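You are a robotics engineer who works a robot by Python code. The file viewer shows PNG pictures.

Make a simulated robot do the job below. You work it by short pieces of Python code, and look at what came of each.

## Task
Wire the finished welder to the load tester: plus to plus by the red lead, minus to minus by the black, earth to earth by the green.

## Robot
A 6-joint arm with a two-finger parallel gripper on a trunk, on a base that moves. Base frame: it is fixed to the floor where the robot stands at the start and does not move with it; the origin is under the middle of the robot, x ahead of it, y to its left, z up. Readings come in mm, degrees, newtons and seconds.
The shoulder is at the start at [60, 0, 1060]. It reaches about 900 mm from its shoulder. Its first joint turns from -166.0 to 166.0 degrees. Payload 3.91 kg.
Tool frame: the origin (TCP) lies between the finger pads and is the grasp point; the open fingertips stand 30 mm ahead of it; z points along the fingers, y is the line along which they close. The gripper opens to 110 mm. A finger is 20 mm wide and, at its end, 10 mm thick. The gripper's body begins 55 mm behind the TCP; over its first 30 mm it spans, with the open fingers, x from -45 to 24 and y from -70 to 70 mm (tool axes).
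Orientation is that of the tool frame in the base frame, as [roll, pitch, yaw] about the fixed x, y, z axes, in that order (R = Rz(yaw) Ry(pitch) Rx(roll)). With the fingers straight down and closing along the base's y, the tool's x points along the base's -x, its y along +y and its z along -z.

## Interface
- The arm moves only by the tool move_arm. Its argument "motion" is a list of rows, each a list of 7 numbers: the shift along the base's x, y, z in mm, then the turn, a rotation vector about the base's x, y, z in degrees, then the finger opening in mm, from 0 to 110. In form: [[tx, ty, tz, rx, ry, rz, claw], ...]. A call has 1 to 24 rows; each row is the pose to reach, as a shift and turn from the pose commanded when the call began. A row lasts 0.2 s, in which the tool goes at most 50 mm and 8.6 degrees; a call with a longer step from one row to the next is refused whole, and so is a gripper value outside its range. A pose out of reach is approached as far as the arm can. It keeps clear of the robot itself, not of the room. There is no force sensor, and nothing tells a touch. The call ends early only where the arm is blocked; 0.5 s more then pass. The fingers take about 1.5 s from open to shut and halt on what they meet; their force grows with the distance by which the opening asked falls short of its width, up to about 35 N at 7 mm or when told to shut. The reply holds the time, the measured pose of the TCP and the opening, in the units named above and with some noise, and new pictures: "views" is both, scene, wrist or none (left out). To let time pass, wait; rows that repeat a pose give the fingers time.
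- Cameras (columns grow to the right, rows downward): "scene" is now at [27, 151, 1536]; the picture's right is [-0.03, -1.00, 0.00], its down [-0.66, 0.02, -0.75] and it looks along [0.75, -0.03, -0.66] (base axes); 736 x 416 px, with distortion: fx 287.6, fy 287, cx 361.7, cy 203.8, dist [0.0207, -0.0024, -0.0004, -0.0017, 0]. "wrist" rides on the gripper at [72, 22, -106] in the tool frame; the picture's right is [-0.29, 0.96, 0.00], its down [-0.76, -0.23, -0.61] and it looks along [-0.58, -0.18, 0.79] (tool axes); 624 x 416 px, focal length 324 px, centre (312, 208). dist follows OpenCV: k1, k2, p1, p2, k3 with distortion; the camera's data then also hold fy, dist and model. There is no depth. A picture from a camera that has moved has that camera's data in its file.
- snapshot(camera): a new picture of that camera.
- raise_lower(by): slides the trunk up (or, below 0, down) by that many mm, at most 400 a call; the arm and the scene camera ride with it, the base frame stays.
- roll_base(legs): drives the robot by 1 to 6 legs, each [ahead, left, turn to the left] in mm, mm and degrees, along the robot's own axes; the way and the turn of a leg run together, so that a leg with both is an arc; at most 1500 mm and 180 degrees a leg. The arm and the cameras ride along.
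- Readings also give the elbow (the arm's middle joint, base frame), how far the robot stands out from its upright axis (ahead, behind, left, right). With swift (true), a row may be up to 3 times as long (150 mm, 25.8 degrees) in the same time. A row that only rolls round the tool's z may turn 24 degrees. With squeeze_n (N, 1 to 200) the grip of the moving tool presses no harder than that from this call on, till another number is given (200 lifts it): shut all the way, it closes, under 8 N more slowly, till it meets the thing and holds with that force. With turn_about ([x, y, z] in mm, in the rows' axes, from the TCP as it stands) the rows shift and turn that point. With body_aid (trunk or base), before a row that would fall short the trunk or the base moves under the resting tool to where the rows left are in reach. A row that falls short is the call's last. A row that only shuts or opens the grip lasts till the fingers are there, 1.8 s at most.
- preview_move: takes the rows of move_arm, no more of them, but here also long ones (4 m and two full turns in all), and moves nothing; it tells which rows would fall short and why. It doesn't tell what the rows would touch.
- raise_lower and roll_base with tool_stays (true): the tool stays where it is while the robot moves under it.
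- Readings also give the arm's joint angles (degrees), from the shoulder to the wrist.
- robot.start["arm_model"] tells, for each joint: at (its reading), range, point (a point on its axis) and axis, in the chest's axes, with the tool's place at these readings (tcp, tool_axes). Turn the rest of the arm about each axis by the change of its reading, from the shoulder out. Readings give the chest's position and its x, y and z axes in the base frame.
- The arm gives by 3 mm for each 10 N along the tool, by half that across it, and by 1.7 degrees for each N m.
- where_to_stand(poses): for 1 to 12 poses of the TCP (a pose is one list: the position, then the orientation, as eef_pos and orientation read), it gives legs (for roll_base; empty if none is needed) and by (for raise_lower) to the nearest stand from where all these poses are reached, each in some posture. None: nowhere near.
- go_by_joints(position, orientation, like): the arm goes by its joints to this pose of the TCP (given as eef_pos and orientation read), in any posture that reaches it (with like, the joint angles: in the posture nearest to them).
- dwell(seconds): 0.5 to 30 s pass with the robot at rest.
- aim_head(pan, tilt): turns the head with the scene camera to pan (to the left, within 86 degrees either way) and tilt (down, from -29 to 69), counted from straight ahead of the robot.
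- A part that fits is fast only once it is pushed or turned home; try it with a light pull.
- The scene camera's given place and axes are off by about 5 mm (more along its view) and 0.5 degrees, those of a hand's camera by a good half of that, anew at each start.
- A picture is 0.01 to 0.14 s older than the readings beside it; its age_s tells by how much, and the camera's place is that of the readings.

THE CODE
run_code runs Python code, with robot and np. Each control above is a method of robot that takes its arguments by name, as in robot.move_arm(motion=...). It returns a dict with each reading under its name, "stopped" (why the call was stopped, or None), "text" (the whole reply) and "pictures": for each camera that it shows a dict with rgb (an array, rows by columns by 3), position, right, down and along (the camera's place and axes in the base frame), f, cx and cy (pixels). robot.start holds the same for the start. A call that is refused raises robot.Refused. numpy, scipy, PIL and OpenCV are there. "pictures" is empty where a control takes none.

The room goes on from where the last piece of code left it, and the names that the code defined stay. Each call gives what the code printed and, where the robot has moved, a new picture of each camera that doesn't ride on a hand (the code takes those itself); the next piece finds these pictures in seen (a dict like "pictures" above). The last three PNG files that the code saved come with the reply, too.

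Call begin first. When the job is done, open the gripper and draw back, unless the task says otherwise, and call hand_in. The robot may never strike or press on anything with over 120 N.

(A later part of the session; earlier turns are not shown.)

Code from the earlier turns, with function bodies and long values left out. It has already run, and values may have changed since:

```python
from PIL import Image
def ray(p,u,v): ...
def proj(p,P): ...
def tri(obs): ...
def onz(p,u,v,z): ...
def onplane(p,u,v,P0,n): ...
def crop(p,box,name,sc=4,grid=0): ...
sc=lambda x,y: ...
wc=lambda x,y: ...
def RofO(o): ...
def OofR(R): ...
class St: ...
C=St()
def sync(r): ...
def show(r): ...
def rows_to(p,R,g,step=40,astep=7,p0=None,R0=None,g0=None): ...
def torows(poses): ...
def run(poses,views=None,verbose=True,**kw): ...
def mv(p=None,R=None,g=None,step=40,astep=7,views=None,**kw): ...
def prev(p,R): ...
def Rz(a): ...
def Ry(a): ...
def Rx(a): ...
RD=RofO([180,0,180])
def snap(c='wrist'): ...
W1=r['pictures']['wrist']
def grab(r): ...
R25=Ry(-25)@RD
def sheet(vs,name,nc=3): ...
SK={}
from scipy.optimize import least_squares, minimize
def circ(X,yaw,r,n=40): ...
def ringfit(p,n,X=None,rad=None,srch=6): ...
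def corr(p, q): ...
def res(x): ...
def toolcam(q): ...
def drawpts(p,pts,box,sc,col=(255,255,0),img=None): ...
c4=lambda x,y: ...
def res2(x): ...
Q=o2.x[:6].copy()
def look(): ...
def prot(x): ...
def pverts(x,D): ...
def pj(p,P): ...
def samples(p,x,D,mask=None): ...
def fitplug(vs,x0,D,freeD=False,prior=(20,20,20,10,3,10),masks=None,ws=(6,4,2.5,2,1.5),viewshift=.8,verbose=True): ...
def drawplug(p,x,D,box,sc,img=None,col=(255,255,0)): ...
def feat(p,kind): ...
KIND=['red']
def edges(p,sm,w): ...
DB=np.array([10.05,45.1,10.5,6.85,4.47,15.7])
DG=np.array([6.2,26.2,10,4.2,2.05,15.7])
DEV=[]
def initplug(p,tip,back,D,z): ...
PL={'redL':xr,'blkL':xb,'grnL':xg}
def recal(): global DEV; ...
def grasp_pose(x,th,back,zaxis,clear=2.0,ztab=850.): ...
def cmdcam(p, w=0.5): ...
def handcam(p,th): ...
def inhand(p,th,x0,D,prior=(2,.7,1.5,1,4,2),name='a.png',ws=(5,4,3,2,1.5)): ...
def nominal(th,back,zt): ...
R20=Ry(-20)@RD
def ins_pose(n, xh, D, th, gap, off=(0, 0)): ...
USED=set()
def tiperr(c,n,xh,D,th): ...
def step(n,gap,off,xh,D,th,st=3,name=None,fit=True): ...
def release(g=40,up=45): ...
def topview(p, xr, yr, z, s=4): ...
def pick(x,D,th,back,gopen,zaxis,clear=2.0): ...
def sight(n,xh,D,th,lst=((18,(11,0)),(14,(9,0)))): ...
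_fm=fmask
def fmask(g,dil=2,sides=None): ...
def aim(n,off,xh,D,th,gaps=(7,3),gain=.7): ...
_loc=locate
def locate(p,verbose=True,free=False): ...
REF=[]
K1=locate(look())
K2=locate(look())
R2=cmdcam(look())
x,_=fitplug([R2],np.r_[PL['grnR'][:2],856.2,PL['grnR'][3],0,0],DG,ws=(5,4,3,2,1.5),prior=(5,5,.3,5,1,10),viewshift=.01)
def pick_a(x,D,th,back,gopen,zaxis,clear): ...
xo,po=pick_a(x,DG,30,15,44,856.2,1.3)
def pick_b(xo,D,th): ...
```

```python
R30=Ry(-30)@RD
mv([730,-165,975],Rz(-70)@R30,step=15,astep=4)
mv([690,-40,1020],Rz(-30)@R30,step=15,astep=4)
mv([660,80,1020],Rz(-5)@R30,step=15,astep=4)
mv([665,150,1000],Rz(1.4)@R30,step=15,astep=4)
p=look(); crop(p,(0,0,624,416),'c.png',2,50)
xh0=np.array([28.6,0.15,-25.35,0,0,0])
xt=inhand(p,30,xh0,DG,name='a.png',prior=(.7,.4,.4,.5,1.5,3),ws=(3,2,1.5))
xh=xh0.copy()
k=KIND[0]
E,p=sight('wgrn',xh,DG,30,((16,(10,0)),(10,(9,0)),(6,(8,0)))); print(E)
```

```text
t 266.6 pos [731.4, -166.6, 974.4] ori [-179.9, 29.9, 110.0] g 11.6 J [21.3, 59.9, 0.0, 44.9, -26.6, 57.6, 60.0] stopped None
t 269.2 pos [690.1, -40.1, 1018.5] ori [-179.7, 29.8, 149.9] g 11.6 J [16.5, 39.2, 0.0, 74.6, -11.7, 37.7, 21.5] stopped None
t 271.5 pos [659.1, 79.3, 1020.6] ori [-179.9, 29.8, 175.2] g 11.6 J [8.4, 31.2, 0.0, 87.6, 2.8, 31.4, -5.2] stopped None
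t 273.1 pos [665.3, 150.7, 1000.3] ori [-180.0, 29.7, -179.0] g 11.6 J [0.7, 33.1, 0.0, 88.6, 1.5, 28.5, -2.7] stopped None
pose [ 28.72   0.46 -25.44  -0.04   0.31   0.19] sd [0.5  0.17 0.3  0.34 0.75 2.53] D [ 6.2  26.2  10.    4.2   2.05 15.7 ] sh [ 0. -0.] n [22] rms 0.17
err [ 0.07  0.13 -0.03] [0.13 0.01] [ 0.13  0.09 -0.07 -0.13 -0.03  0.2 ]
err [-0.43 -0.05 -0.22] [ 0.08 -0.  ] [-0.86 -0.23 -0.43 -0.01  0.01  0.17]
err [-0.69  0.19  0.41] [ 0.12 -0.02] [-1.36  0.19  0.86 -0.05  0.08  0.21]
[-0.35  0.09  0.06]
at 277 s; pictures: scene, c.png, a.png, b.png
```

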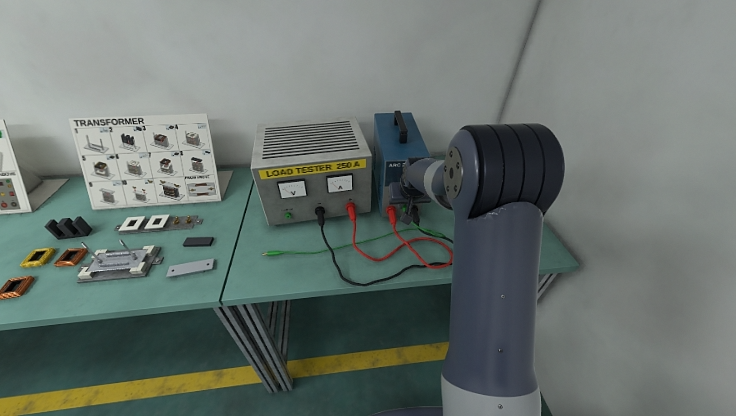

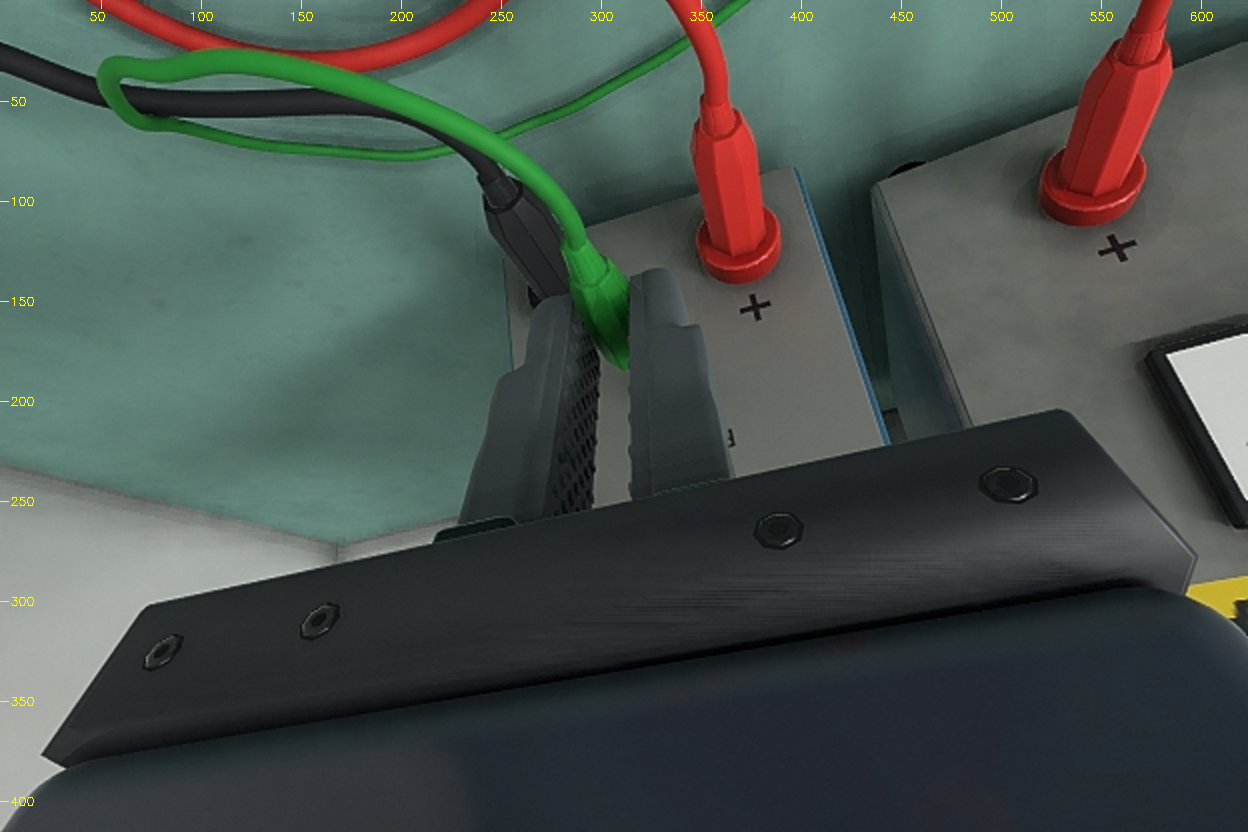

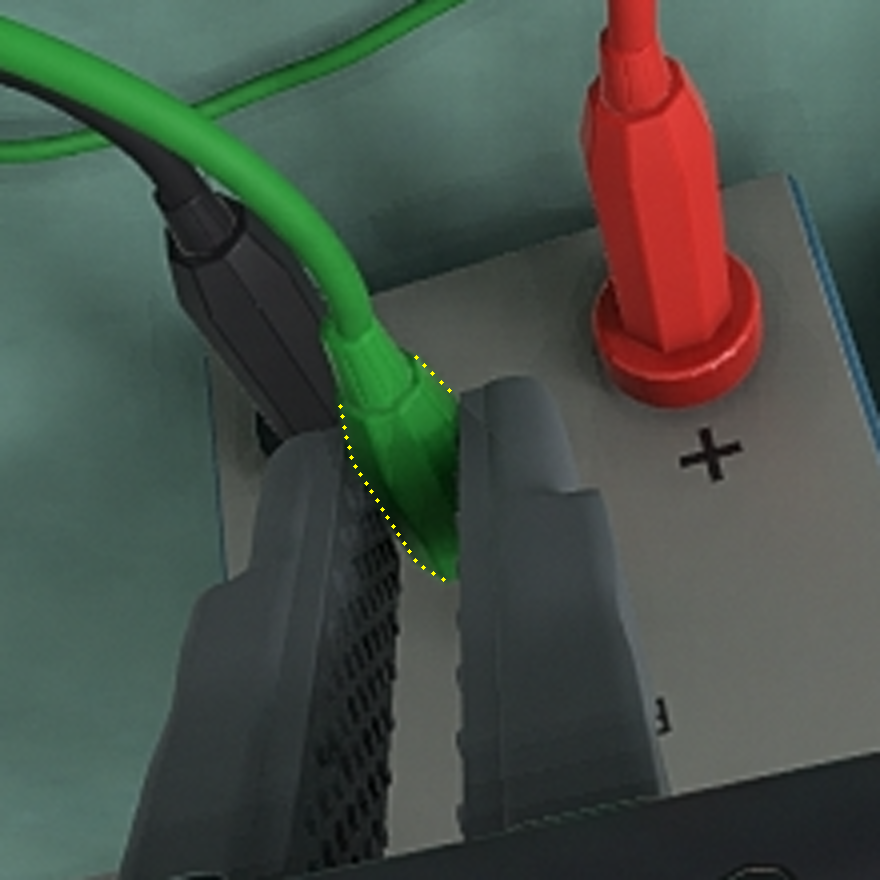

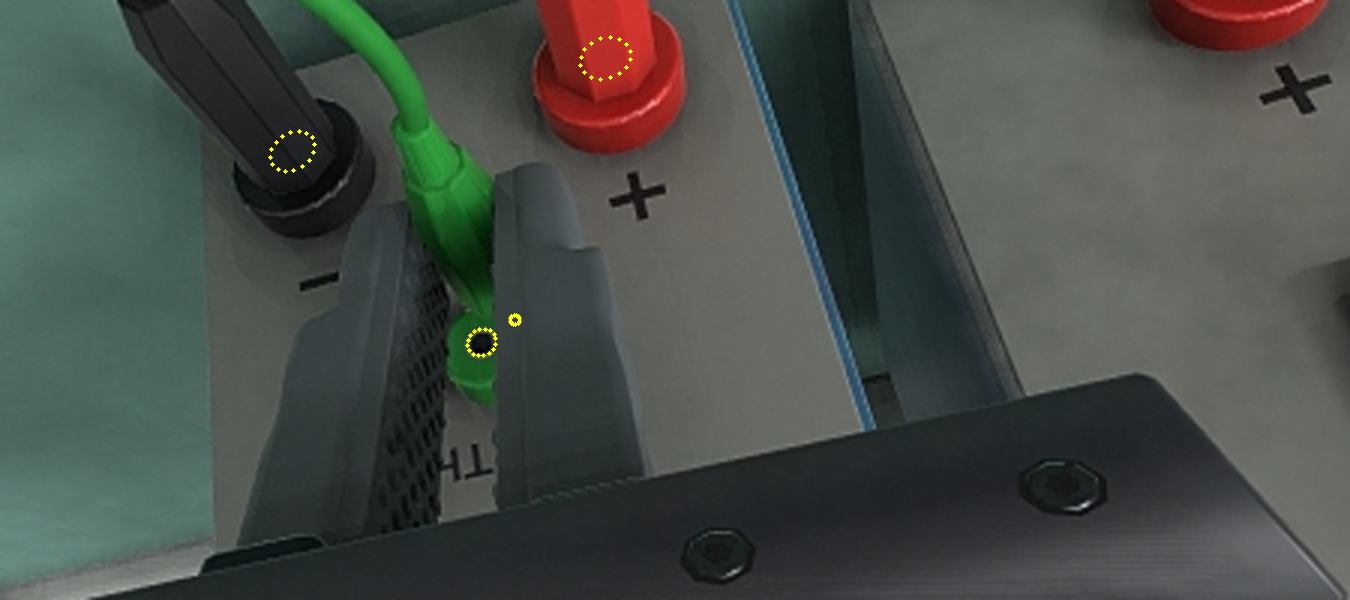

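```python
def ringloc(p,n):
    c=cmdcam(p); o=ringfit(c,n,srch=2,rad=2.85); print('ring',o[3],o[1],o[2])
    def f(z):
        k=dict(c); k['position']=c['position']+z
        return np.r_[(pj(k,SK[n])[0]-o[0])/.15,z/.8]
    z=least_squares(f,np.zeros(3)).x; c['P']=c['P']+z; c['position']=c['position']+z
    return c
c=ringloc(p,'wgrn'); e,a=tiperr(c,'wgrn',xh,DG,30); E=e-[-6,8,0]; print(E)
def setref(c,p,n,kind,yaw):
    k=KIND[0]; KIND[0]=kind
    x=fitplug([c],np.r_[SK[n],yaw,0,0],DB,prior=(.5,.5,.5,1,1,10),masks=[_fm(p['g'],2,(-1,1))],viewshift=.01,ws=(3,2,1.5))[0]; KIND[0]=k
    REF[:]=[x,kind]
def locate(p,verbose=True,free=False):
    c=_loc(p,verbose,free)
    if REF:
        k=KIND[0]; KIND[0]=REF[1]
        x,_=fitplug([c],REF[0],DB,prior=(.8,.8,.8,.1,.1,.1),masks=[_fm(p['g'],2,(-1,1))],viewshift=.01,ws=(3,2,1.5),verbose=False); KIND[0]=k
        d=REF[0][:3]-x[:3]; c['P']=c['P']+d; c['position']=c['position']+d
    return c
setref(c,p,'wred','red',1.5)
USED.add('wgrn')
Image.fromarray(drawpts(c,pj(c,circ(SK['wgrn'],1.4,2.85,12)),(280,160,350,230),12)).save('a.png')
off=aim('wgrn',-E[1:],xh,DG,30,gaps=(6,4,2.5))
```

```text
ring [-0.12  0.36] 2.7569853629969083 6.721796610950233
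[-0.75  0.3   0.24]
pose [757.51 190.3  900.78   1.61  -0.72  -0.49] sd [0.32 0.16 0.42 0.22 0.7  1.07] D [10.05 45.1  10.5   6.85  4.47 15.7 ] sh [0. 0.] n [58] rms 0.17
aim 6 [-6.11 -0.18 -0.15] [ 0.1 -0. ] [-0.3  -0.24]
aim 4 [-4.22  0.15  0.1 ] [ 0.11 -0.01] [-0.17 -0.13]
aim 2.5 [-3.18 -0.45  0.01] [ 0.1  -0.01] [-0.28 -0.2 ]
at 281 s; pictures: scene, a.png
```

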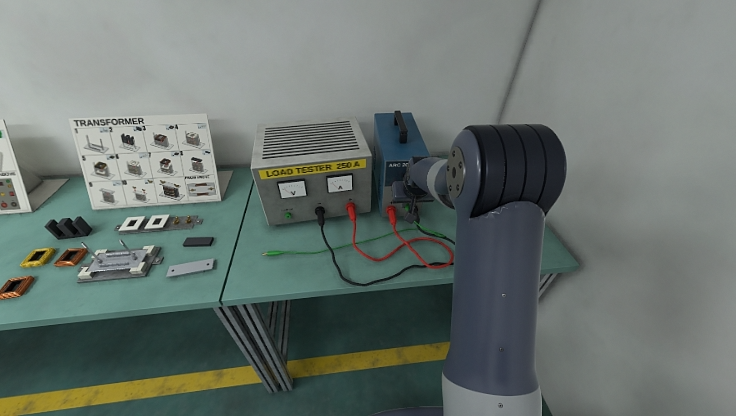

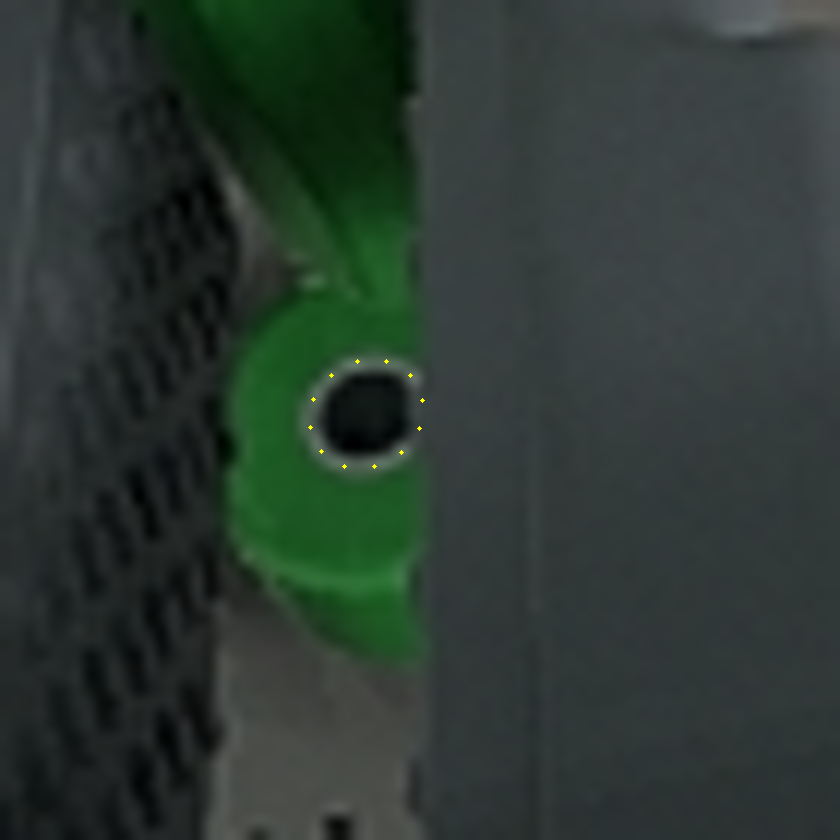

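```python
off=off+[0,-.2]
for g_,nm in((1,'a.png'),(-1.5,None),(-3.5,None),(-5.5,'b.png')):
    p=step('wgrn',g_,off,xh,DG,30,2,name=nm)
    if DEV[-1][0]<-3.2: print('lag'); break
```

```text
gap 1 tip [-0.95 -0.05 -0.69] ang [0.   0.78] dev [-0.53 -0.14  0.54  0.06 -0.    0.14] g 11.6 slip [ 0.56 -0.32  0.78]
gap -1.5 tip [ 0.88  0.45 -0.28] ang [0.12 1.09] dev [-2.16 -0.82 -0.06 -0.1  -0.02  0.19] g 11.6 slip [ 0.59 -0.28  1.03]
gap -3.5 tip [2.75 0.36 0.37] ang [0.2  0.65] dev [-0.75 -0.4   1.82  0.08 -0.14  0.17] g 11.6 slip [ 0.68 -0.52  0.53]
gap -5.5 tip [ 4.67  0.51 -0.04] ang [0.06 0.11] dev [-1.6  -0.67  0.35 -0.11 -0.04  0.2 ] g 11.6 slip [ 0.44 -0.54  0.09]
at 285 s; pictures: scene, a.png, b.png
```

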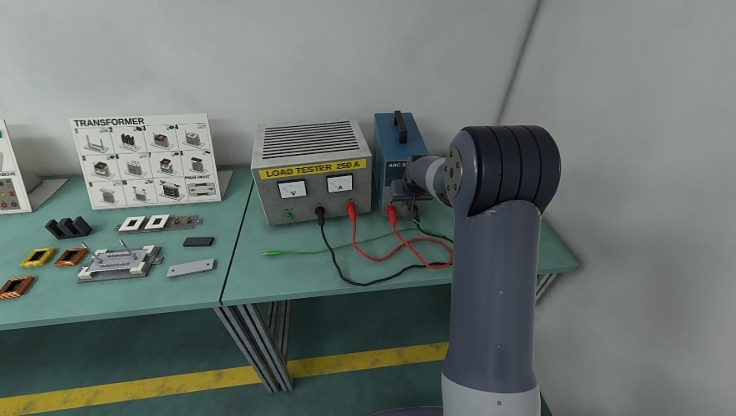

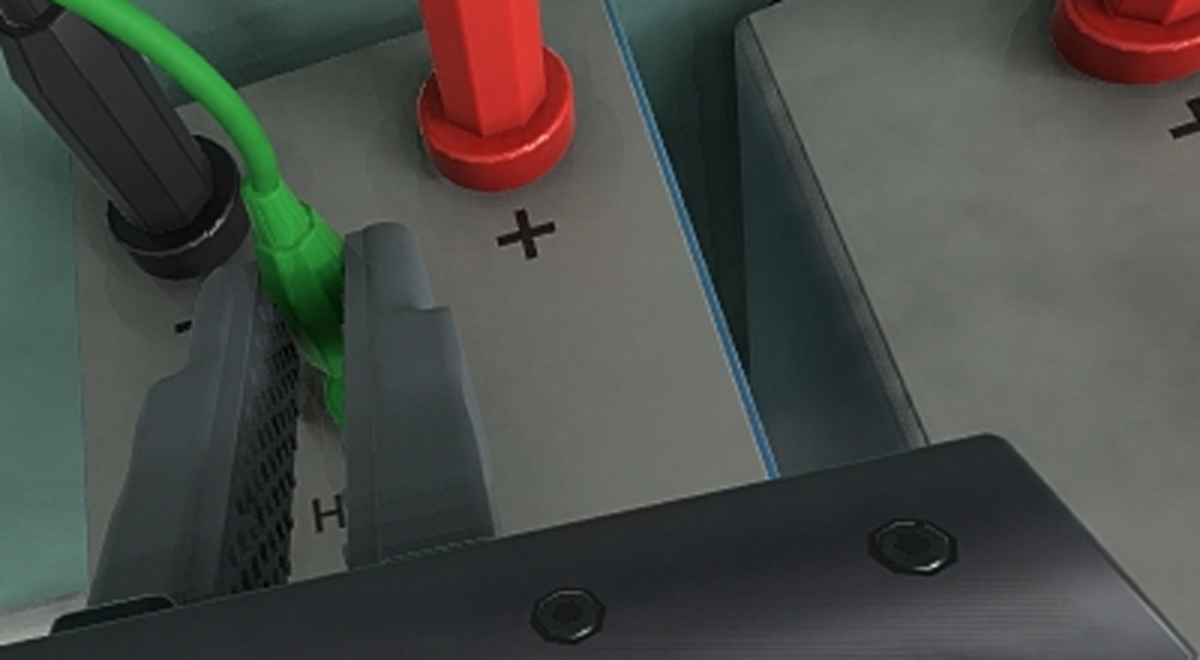

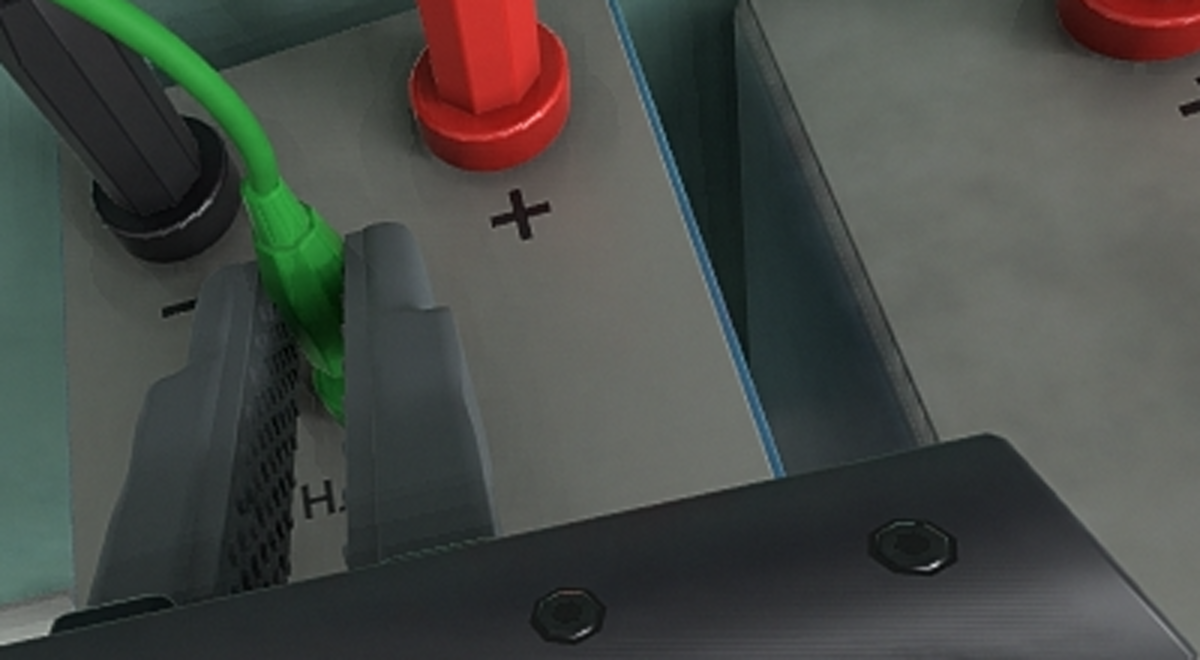

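```python
for g_ in(-9,-12,-15,-17,-19,-20.5):
    p=step('wgrn',g_,off,xh,DG,30,2,name='a.png')
    if DEV[-1][0]<-6.5: print('lag'); break
```

```text
gap -9 tip [8.54 0.47 0.38] ang [0.27 0.14] dev [-0.93 -0.81  1.81  0.02  0.18  0.33] g 11.6 slip [ 0.8  -0.67  0.23]
gap -12 tip [9.74 0.43 0.57] ang [0.13 0.18] dev [-2.48 -0.34  2.03 -0.01  0.26  0.28] g 11.6 slip [ 0.48 -0.5   0.37]
gap -15 tip [10.88  0.51  0.23] ang [ 0.09 -0.39] dev [-4.25 -0.17  2.05 -0.1   0.45  0.12] g 11.6 slip [ 0.43 -0.56  0.14]
gap -17 tip [11.25  0.54  0.13] ang [ 0.12 -0.53] dev [-5.79  0.04  2.19 -0.1   0.57  0.23] g 11.6 slip [ 0.3  -0.57  0.06]
gap -19 tip [15.05  0.6   0.14] ang [ 0.3  -0.07] dev [-4.39 -0.26  1.45 -0.09  0.51  0.33] g 11.6 slip [ 0.65 -0.55  0.38]
gap -20.5 tip [16.65  0.5   0.39] ang [ 0.24 -0.11] dev [-4.18 -0.66  2.35  0.03  0.43  0.21] g 11.6 slip [ 0.54 -0.5   0.36]
at 291 s; pictures: scene, a.png
```

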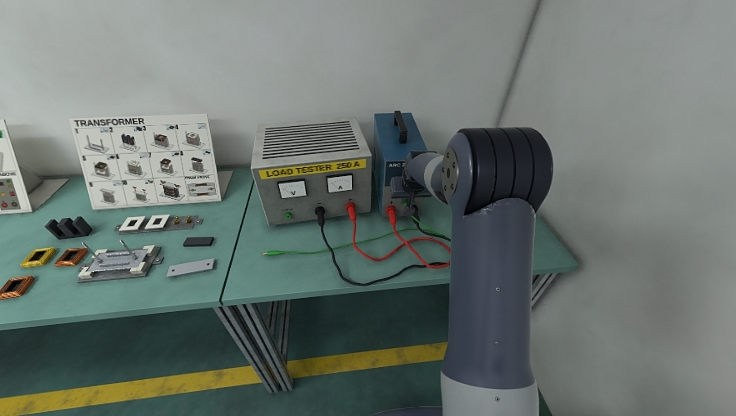

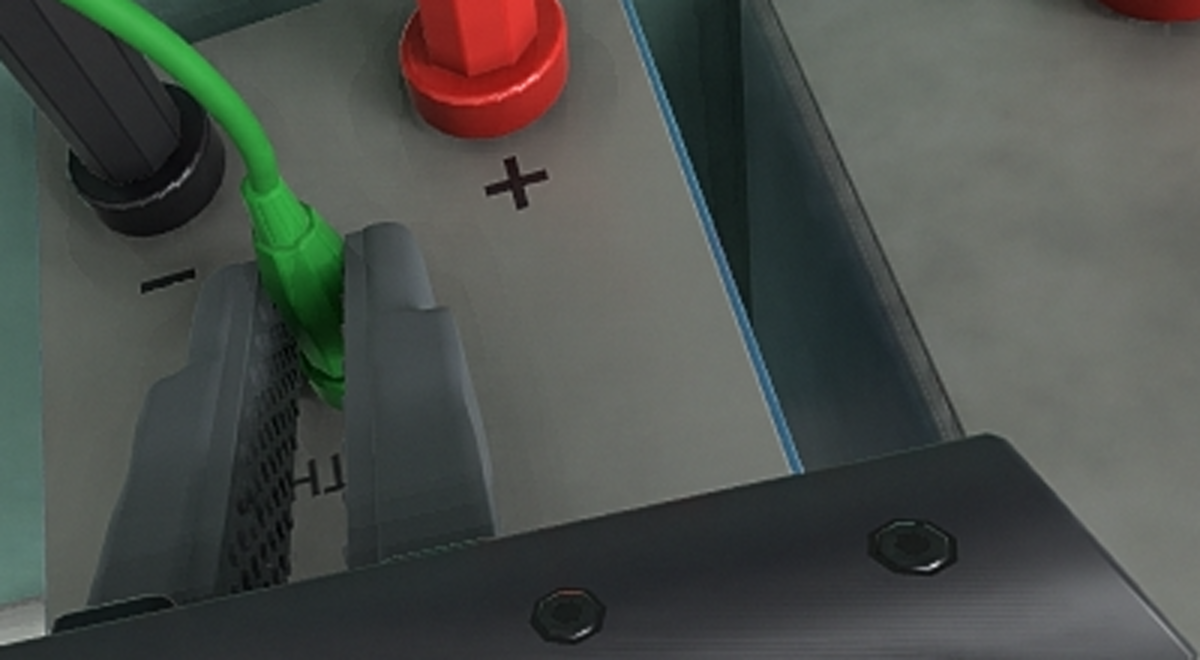

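```python
for g_ in(-22.5,-16.5,-15,-21.5,-16.6): p=step('wgrn',g_,off+[0.3,0.6],xh,DG,30,2)
REF=[]
mv(g=30,verbose=False); robot.dwell(seconds=.5)
mv(C.p+[-25,0,35],step=10)
mv([675,130,1035],Rz(20)@Ry(-30)@RD,g=90)
p=look(); crop(p,(0,0,624,416),'a.png',2,50)
mv([600,300,1070],Rz(20)@R30,g=60)
mv([620,470,1000],Rz(60)@R20,g=60); L1=cmdcam(look())
mv([635,520,940],Rz(97)@R20,g=60); L2=cmdcam(look()); crop(L1,(0,0,624,416),'b.png',2,50); crop(L2,(0,0,624,416),'c.png',2,50)
```

```text
gap -22.5 tip [16.72  0.61 -0.22] ang [ 0.27 -0.71] dev [-5.74 -0.91  1.07 -0.12  0.78  0.22] g 11.6 slip [ 0.32 -0.59  0.08]
gap -16.5 tip [16.22  0.5   0.1 ] ang [0.04 0.19] dev [-0.76 -0.26  0.42 -0.1   0.19  0.13] g 11.6 slip [ 0.54 -0.47  0.34]
gap -15 tip [16.23  0.51  0.23] ang [0.09 0.53] dev [ 0.54 -0.66  0.69 -0.11 -0.02  0.09] g 11.6 slip [ 0.7  -0.51  0.52]
gap -21.5 tip [17.09  0.63  0.11] ang [ 0.26 -0.39] dev [-4.83 -1.39  1.03 -0.14  0.68  0.23] g 11.6 slip [ 0.74 -0.62  0.25]
gap -16.6 tip [16.83  0.61  0.21] ang [0.17 0.46] dev [-0.32 -0.44  0.61 -0.16  0.11  0.13] g 11.6 slip [ 0.6  -0.44  0.56]
t 299.8 pos [705.1, 153.4, 1017.9] ori [-179.9, 29.8, -178.4] g 29.7 J [0.3, 36.7, 0.0, 79.0, 1.1, 34.4, -2.3] stopped None
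t 301.4 pos [677.0, 129.1, 1034.9] ori [180.0, 30.0, -160.0] g 89.6 J [7.3, 32.7, 0.0, 82.3, 21.1, 39.5, -40.3] stopped None
t 303.5 pos [601.6, 300.3, 1068.8] ori [180.0, 30.0, -160.0] g 59.6 J [-16.1, 21.5, 0.0, 92.3, 3.0, 36.3, -5.4] stopped None
t 305.8 pos [621.2, 467.5, 999.3] ori [180.0, 19.9, -119.9] g 59.6 J [-28.3, 43.8, 0.0, 67.7, 13.0, 52.1, -38.0] stopped None
t 308.0 pos [636.3, 519.5, 938.1] ori [180.0, 19.8, -83.2] g 59.6 J [-29.2, 58.9, 0.0, 50.6, 20.4, 64.0, -75.3] stopped None
at 308 s; pictures: scene, a.png, b.png, c.png
```

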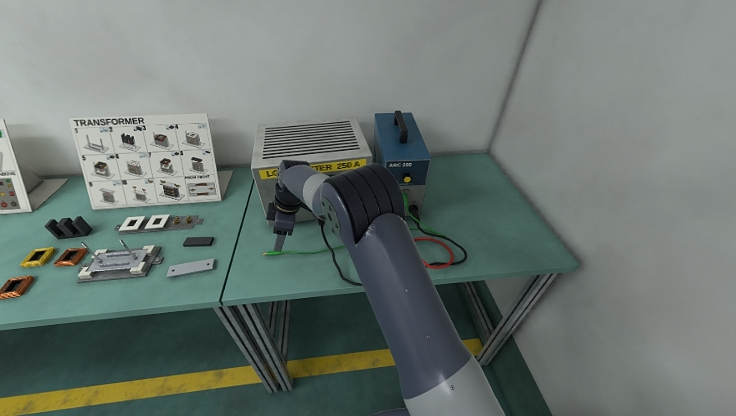

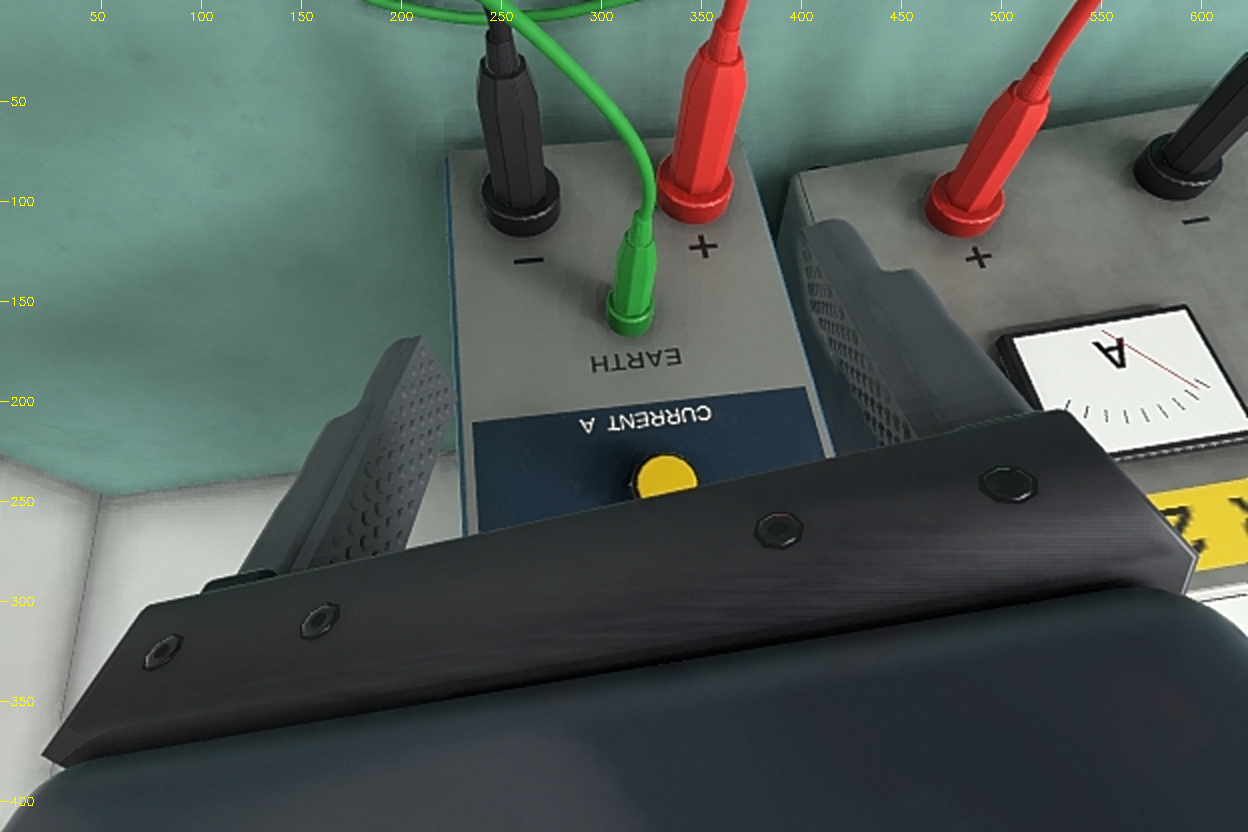

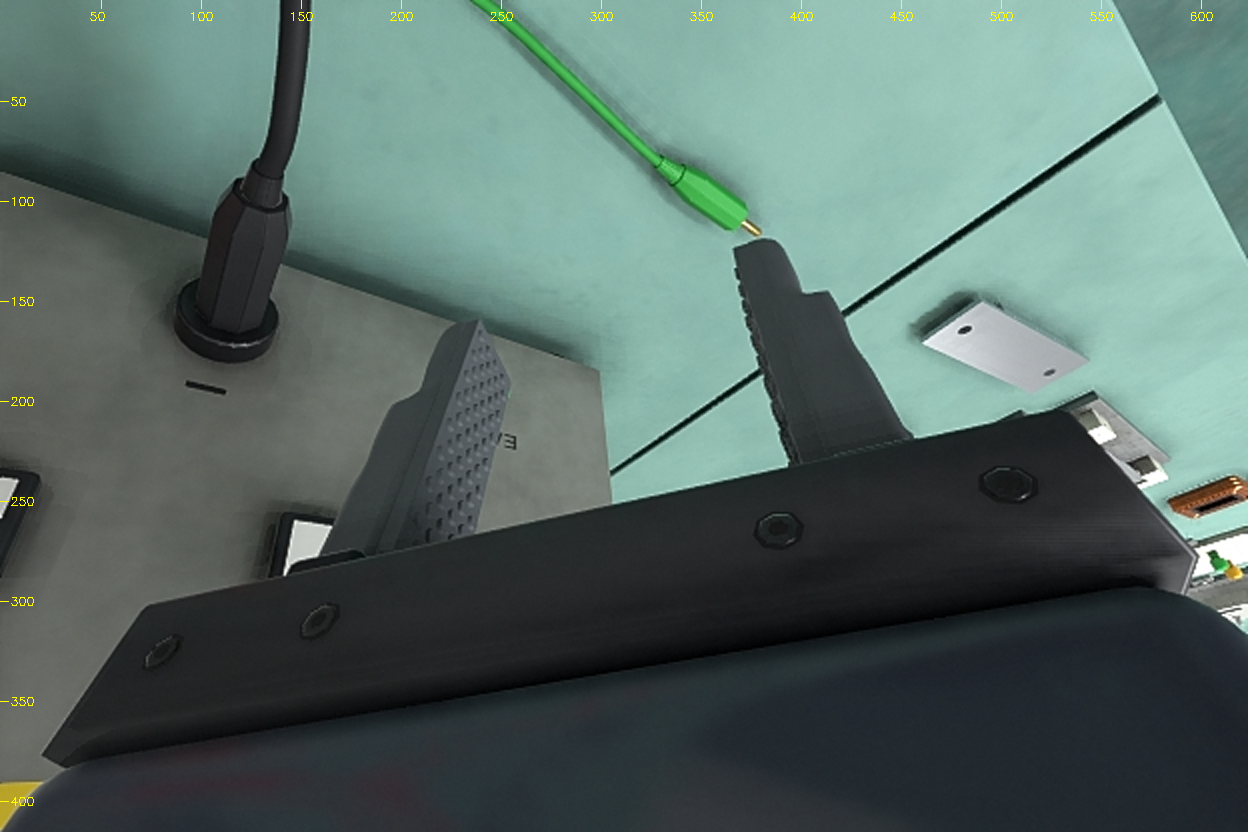

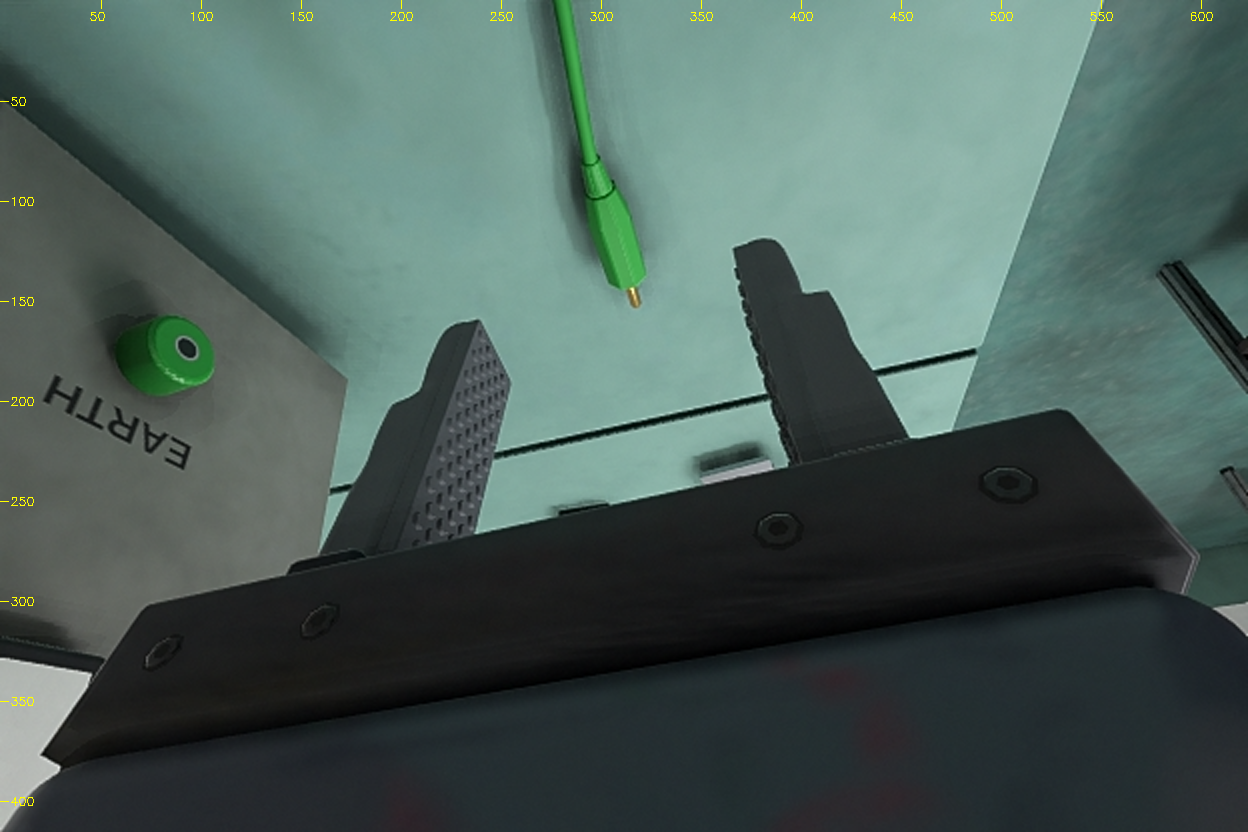

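```python
KIND[0]='grn'
x0=initplug(L2,wc(637,305),wc(590,160),DG,856.2); print(x0)
x,_=fitplug([L1,L2],x0,DG,ws=(4,3,2,1.5),prior=(5,5,.3,5,1,10))
xo,po=pick_a(x,DG,27,15,44,856.2,1.3)
Image.open('a.png').save('c.png')
xh=pick_b(xo,DG,27)
```

```text
[632.55 569.81 856.2   94.17   0.     0.  ]
pose [632.32 570.13 856.34  93.98   0.78   4.8 ] sd [0.42 0.59 0.29 0.25 0.68 2.29] D [ 6.2  26.2  10.    4.2   2.05 15.7 ] sh [ 0.28  0.3  -0.17  0.31] n [40, 47] rms 0.21
pose [633.62 569.74 856.52  93.71   0.1    4.52] sd [0.08 0.39 0.27 0.2  0.29 2.36] D [ 6.2  26.2  10.    4.2   2.05 15.7 ] sh [0. 0.] n [54] rms 0.22
dev [ 0.14 -0.51 -0.1 ]
pose [632.53 569.05 856.44  93.7   -0.03   2.78] sd [0.08 0.42 0.27 0.2  0.28 2.27] D [ 6.2  26.2  10.    4.2   2.05 15.7 ] sh [0. 0.] n [54] rms 0.27
dev [-0.17 -0.24  0.25]
[-0.83 -1.02  0.22 -0.31  0.19  0.27] [ 0.02  0.38 -0.08]
nominal [ 28.28   0.   -26.06   0.     0.     0.  ]
pose [ 28.    -0.55 -24.99  -0.23  -0.21   0.83] sd [0.63 0.14 0.4  0.21 0.27 2.38] D [ 6.2  26.2  10.    4.2   2.05 15.7 ] sh [-0.  0.] n [54] rms 0.28
t 314.2 pos [634.0, 539.8, 881.8] ori [179.6, 26.9, -86.7] g 11.7 J [-29.2, 63.9, 0.0, 53.5, 30.4, 54.1, -80.1] stopped None
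pose [ 28.19   0.1  -24.86  -0.14   1.01   0.68] sd [0.48 0.16 0.31 0.32 0.8  2.58] D [ 6.2  26.2  10.    4.2   2.05 15.7 ] sh [0. 0.] n [27] rms 0.14
t 316.5 pos [634.8, 539.6, 923.0] ori [179.6, 26.9, -86.7] g 11.7 J [-29.2, 60.3, 0.0, 52.8, 29.0, 57.9, -77.5] stopped None
pose [ 28.31   0.15 -24.95  -0.25   0.23   0.75] sd [0.48 0.16 0.31 0.32 0.79 2.57] D [ 6.2  26.2  10.    4.2   2.05 15.7 ] sh [0. 0.] n [26] rms 0.15
at 317 s; pictures: scene, c.png, a.png, b.png
```

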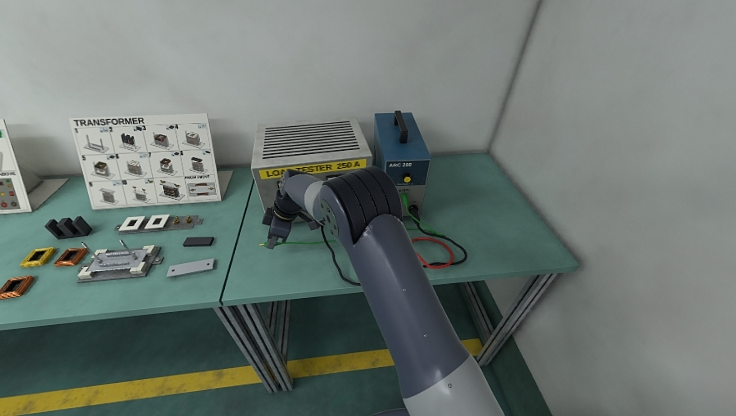

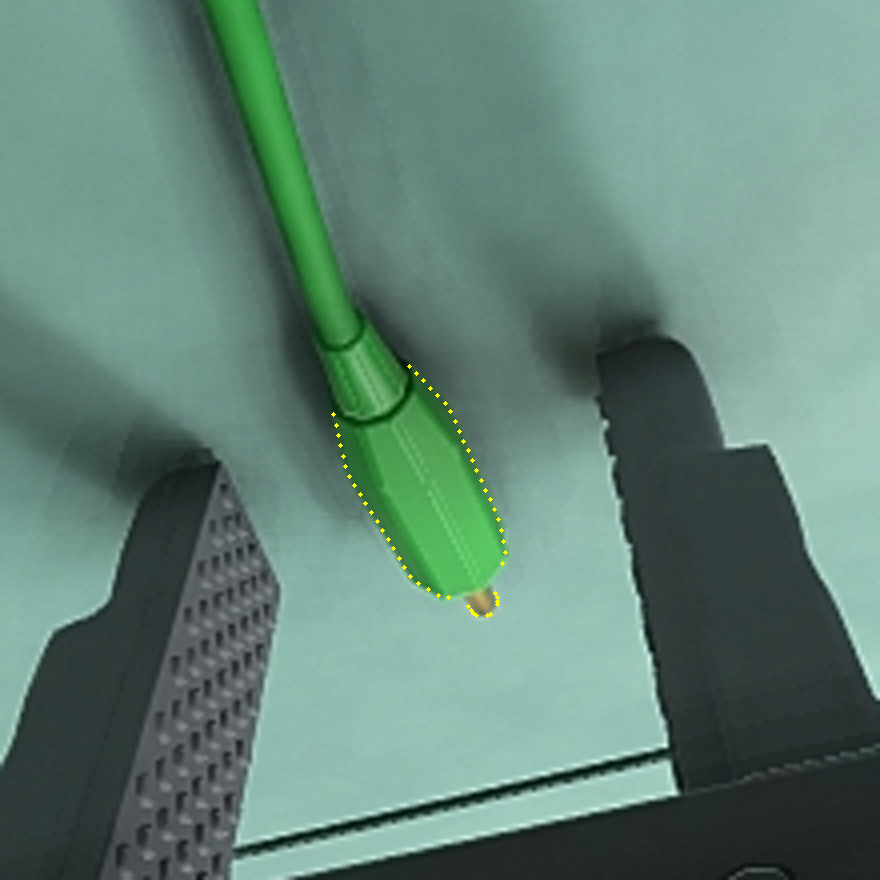

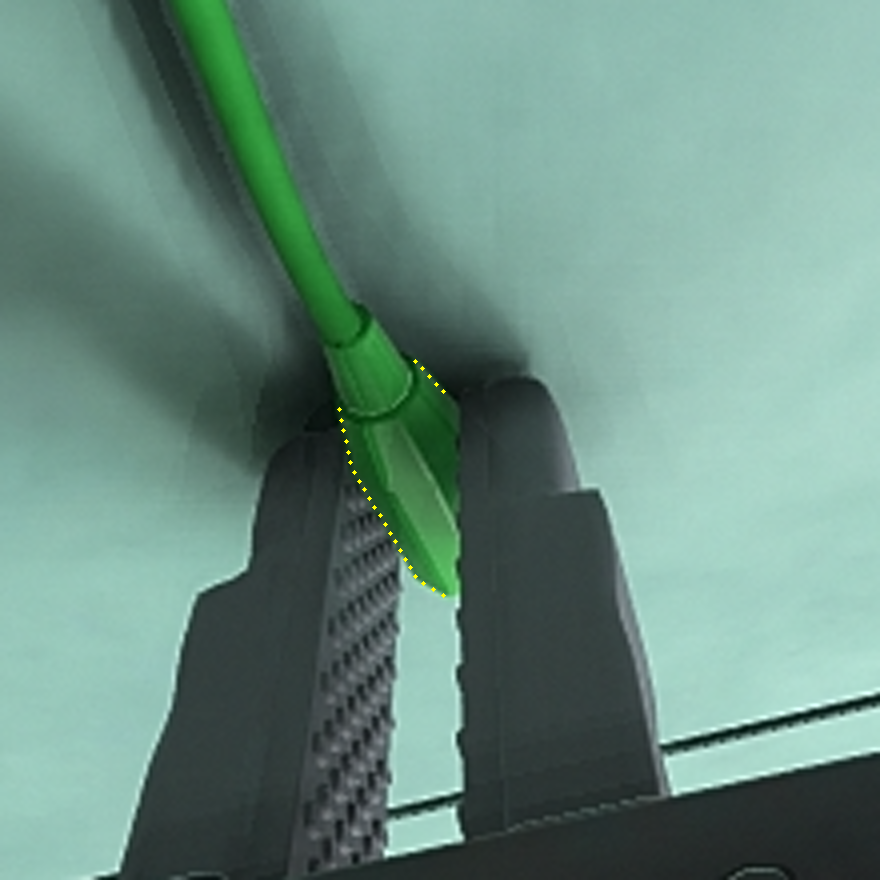

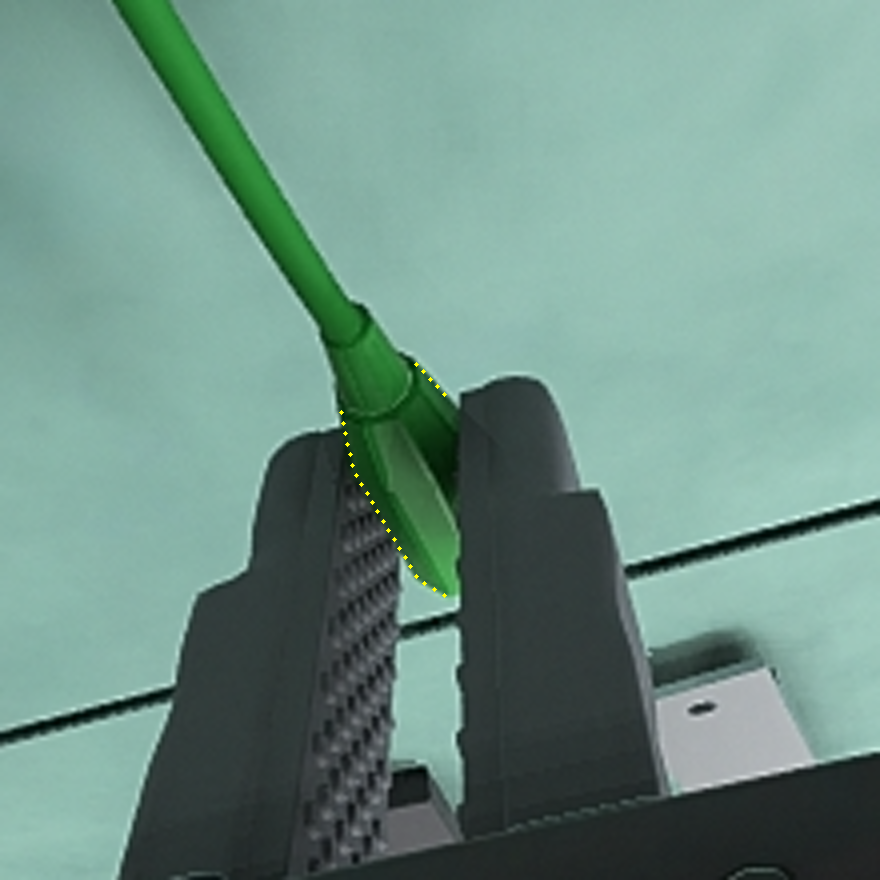

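```python
R27=Ry(-27)@RD
mv([635,515,940],Rz(60)@R27,step=10,astep=4)
mv([655,505,938],Rz(9.55)@R27,step=10,astep=4)
p=look(); crop(p,(0,0,624,416),'c.png',2,50)
xh0=np.array([28.2,0.1,-25.1,0,0.1,0])
xt=inhand(p,27,xh0,DG,name=None,prior=(.7,.4,.4,.5,1.5,3),ws=(3,2,1.5))
xh=xh0.copy(); Es=[]
for gap,of in((14,(11,0)),(6,(9,0))):
    P,R=ins_pose('tgrn',xh,DG,27,gap,of); mv(P,R,step=10,verbose=False); p=look()
    c=ringloc(p,'tgrn'); e,a=tiperr(c,'tgrn',xh,DG,27); Es.append(e-[-gap,*of]); print(Es[-1],a,DEV[-1])
Image.fromarray(drawpts(c,pj(c,circ(SK['tgrn'],9.55,2.85,12)),(280,160,350,230),12)).save('a.png')
crop(p,(0,0,624,416),'b.png',2,50)
```

```text
t 319.0 pos [635.8, 515.2, 941.1] ori [-180.0, 27.0, -119.7] g 11.7 J [-30.7, 51.5, 0.0, 66.8, 20.2, 39.3, -42.3] stopped None
t 322.0 pos [654.6, 503.2, 937.8] ori [-179.8, 26.8, -170.4] g 11.7 J [-36.8, 53.0, 0.0, 64.3, -19.0, 40.1, 39.9] stopped None
pose [ 27.98   0.11 -25.16  -0.02   0.83  -0.42] sd [0.48 0.16 0.31 0.31 0.79 2.59] D [ 6.2  26.2  10.    4.2   2.05 15.7 ] sh [-0. -0.] n [28] rms 0.13
ring [2.34 0.78] 2.8440488132811472 4.495843723259481
[-0.54 -1.56 -1.37] [ 0.04 -0.04] [ 0.15 -0.67 -1.51 -0.06  0.05  0.12]
ring [1.24 0.21] 2.401252744485043 5.171214659107084
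[-0.71 -1.36 -0.41] [ 0.02 -0.05] [-0.66 -1.51 -0.36 -0.12  0.1   0.02]
at 325 s; pictures: scene, c.png, a.png, b.png
```

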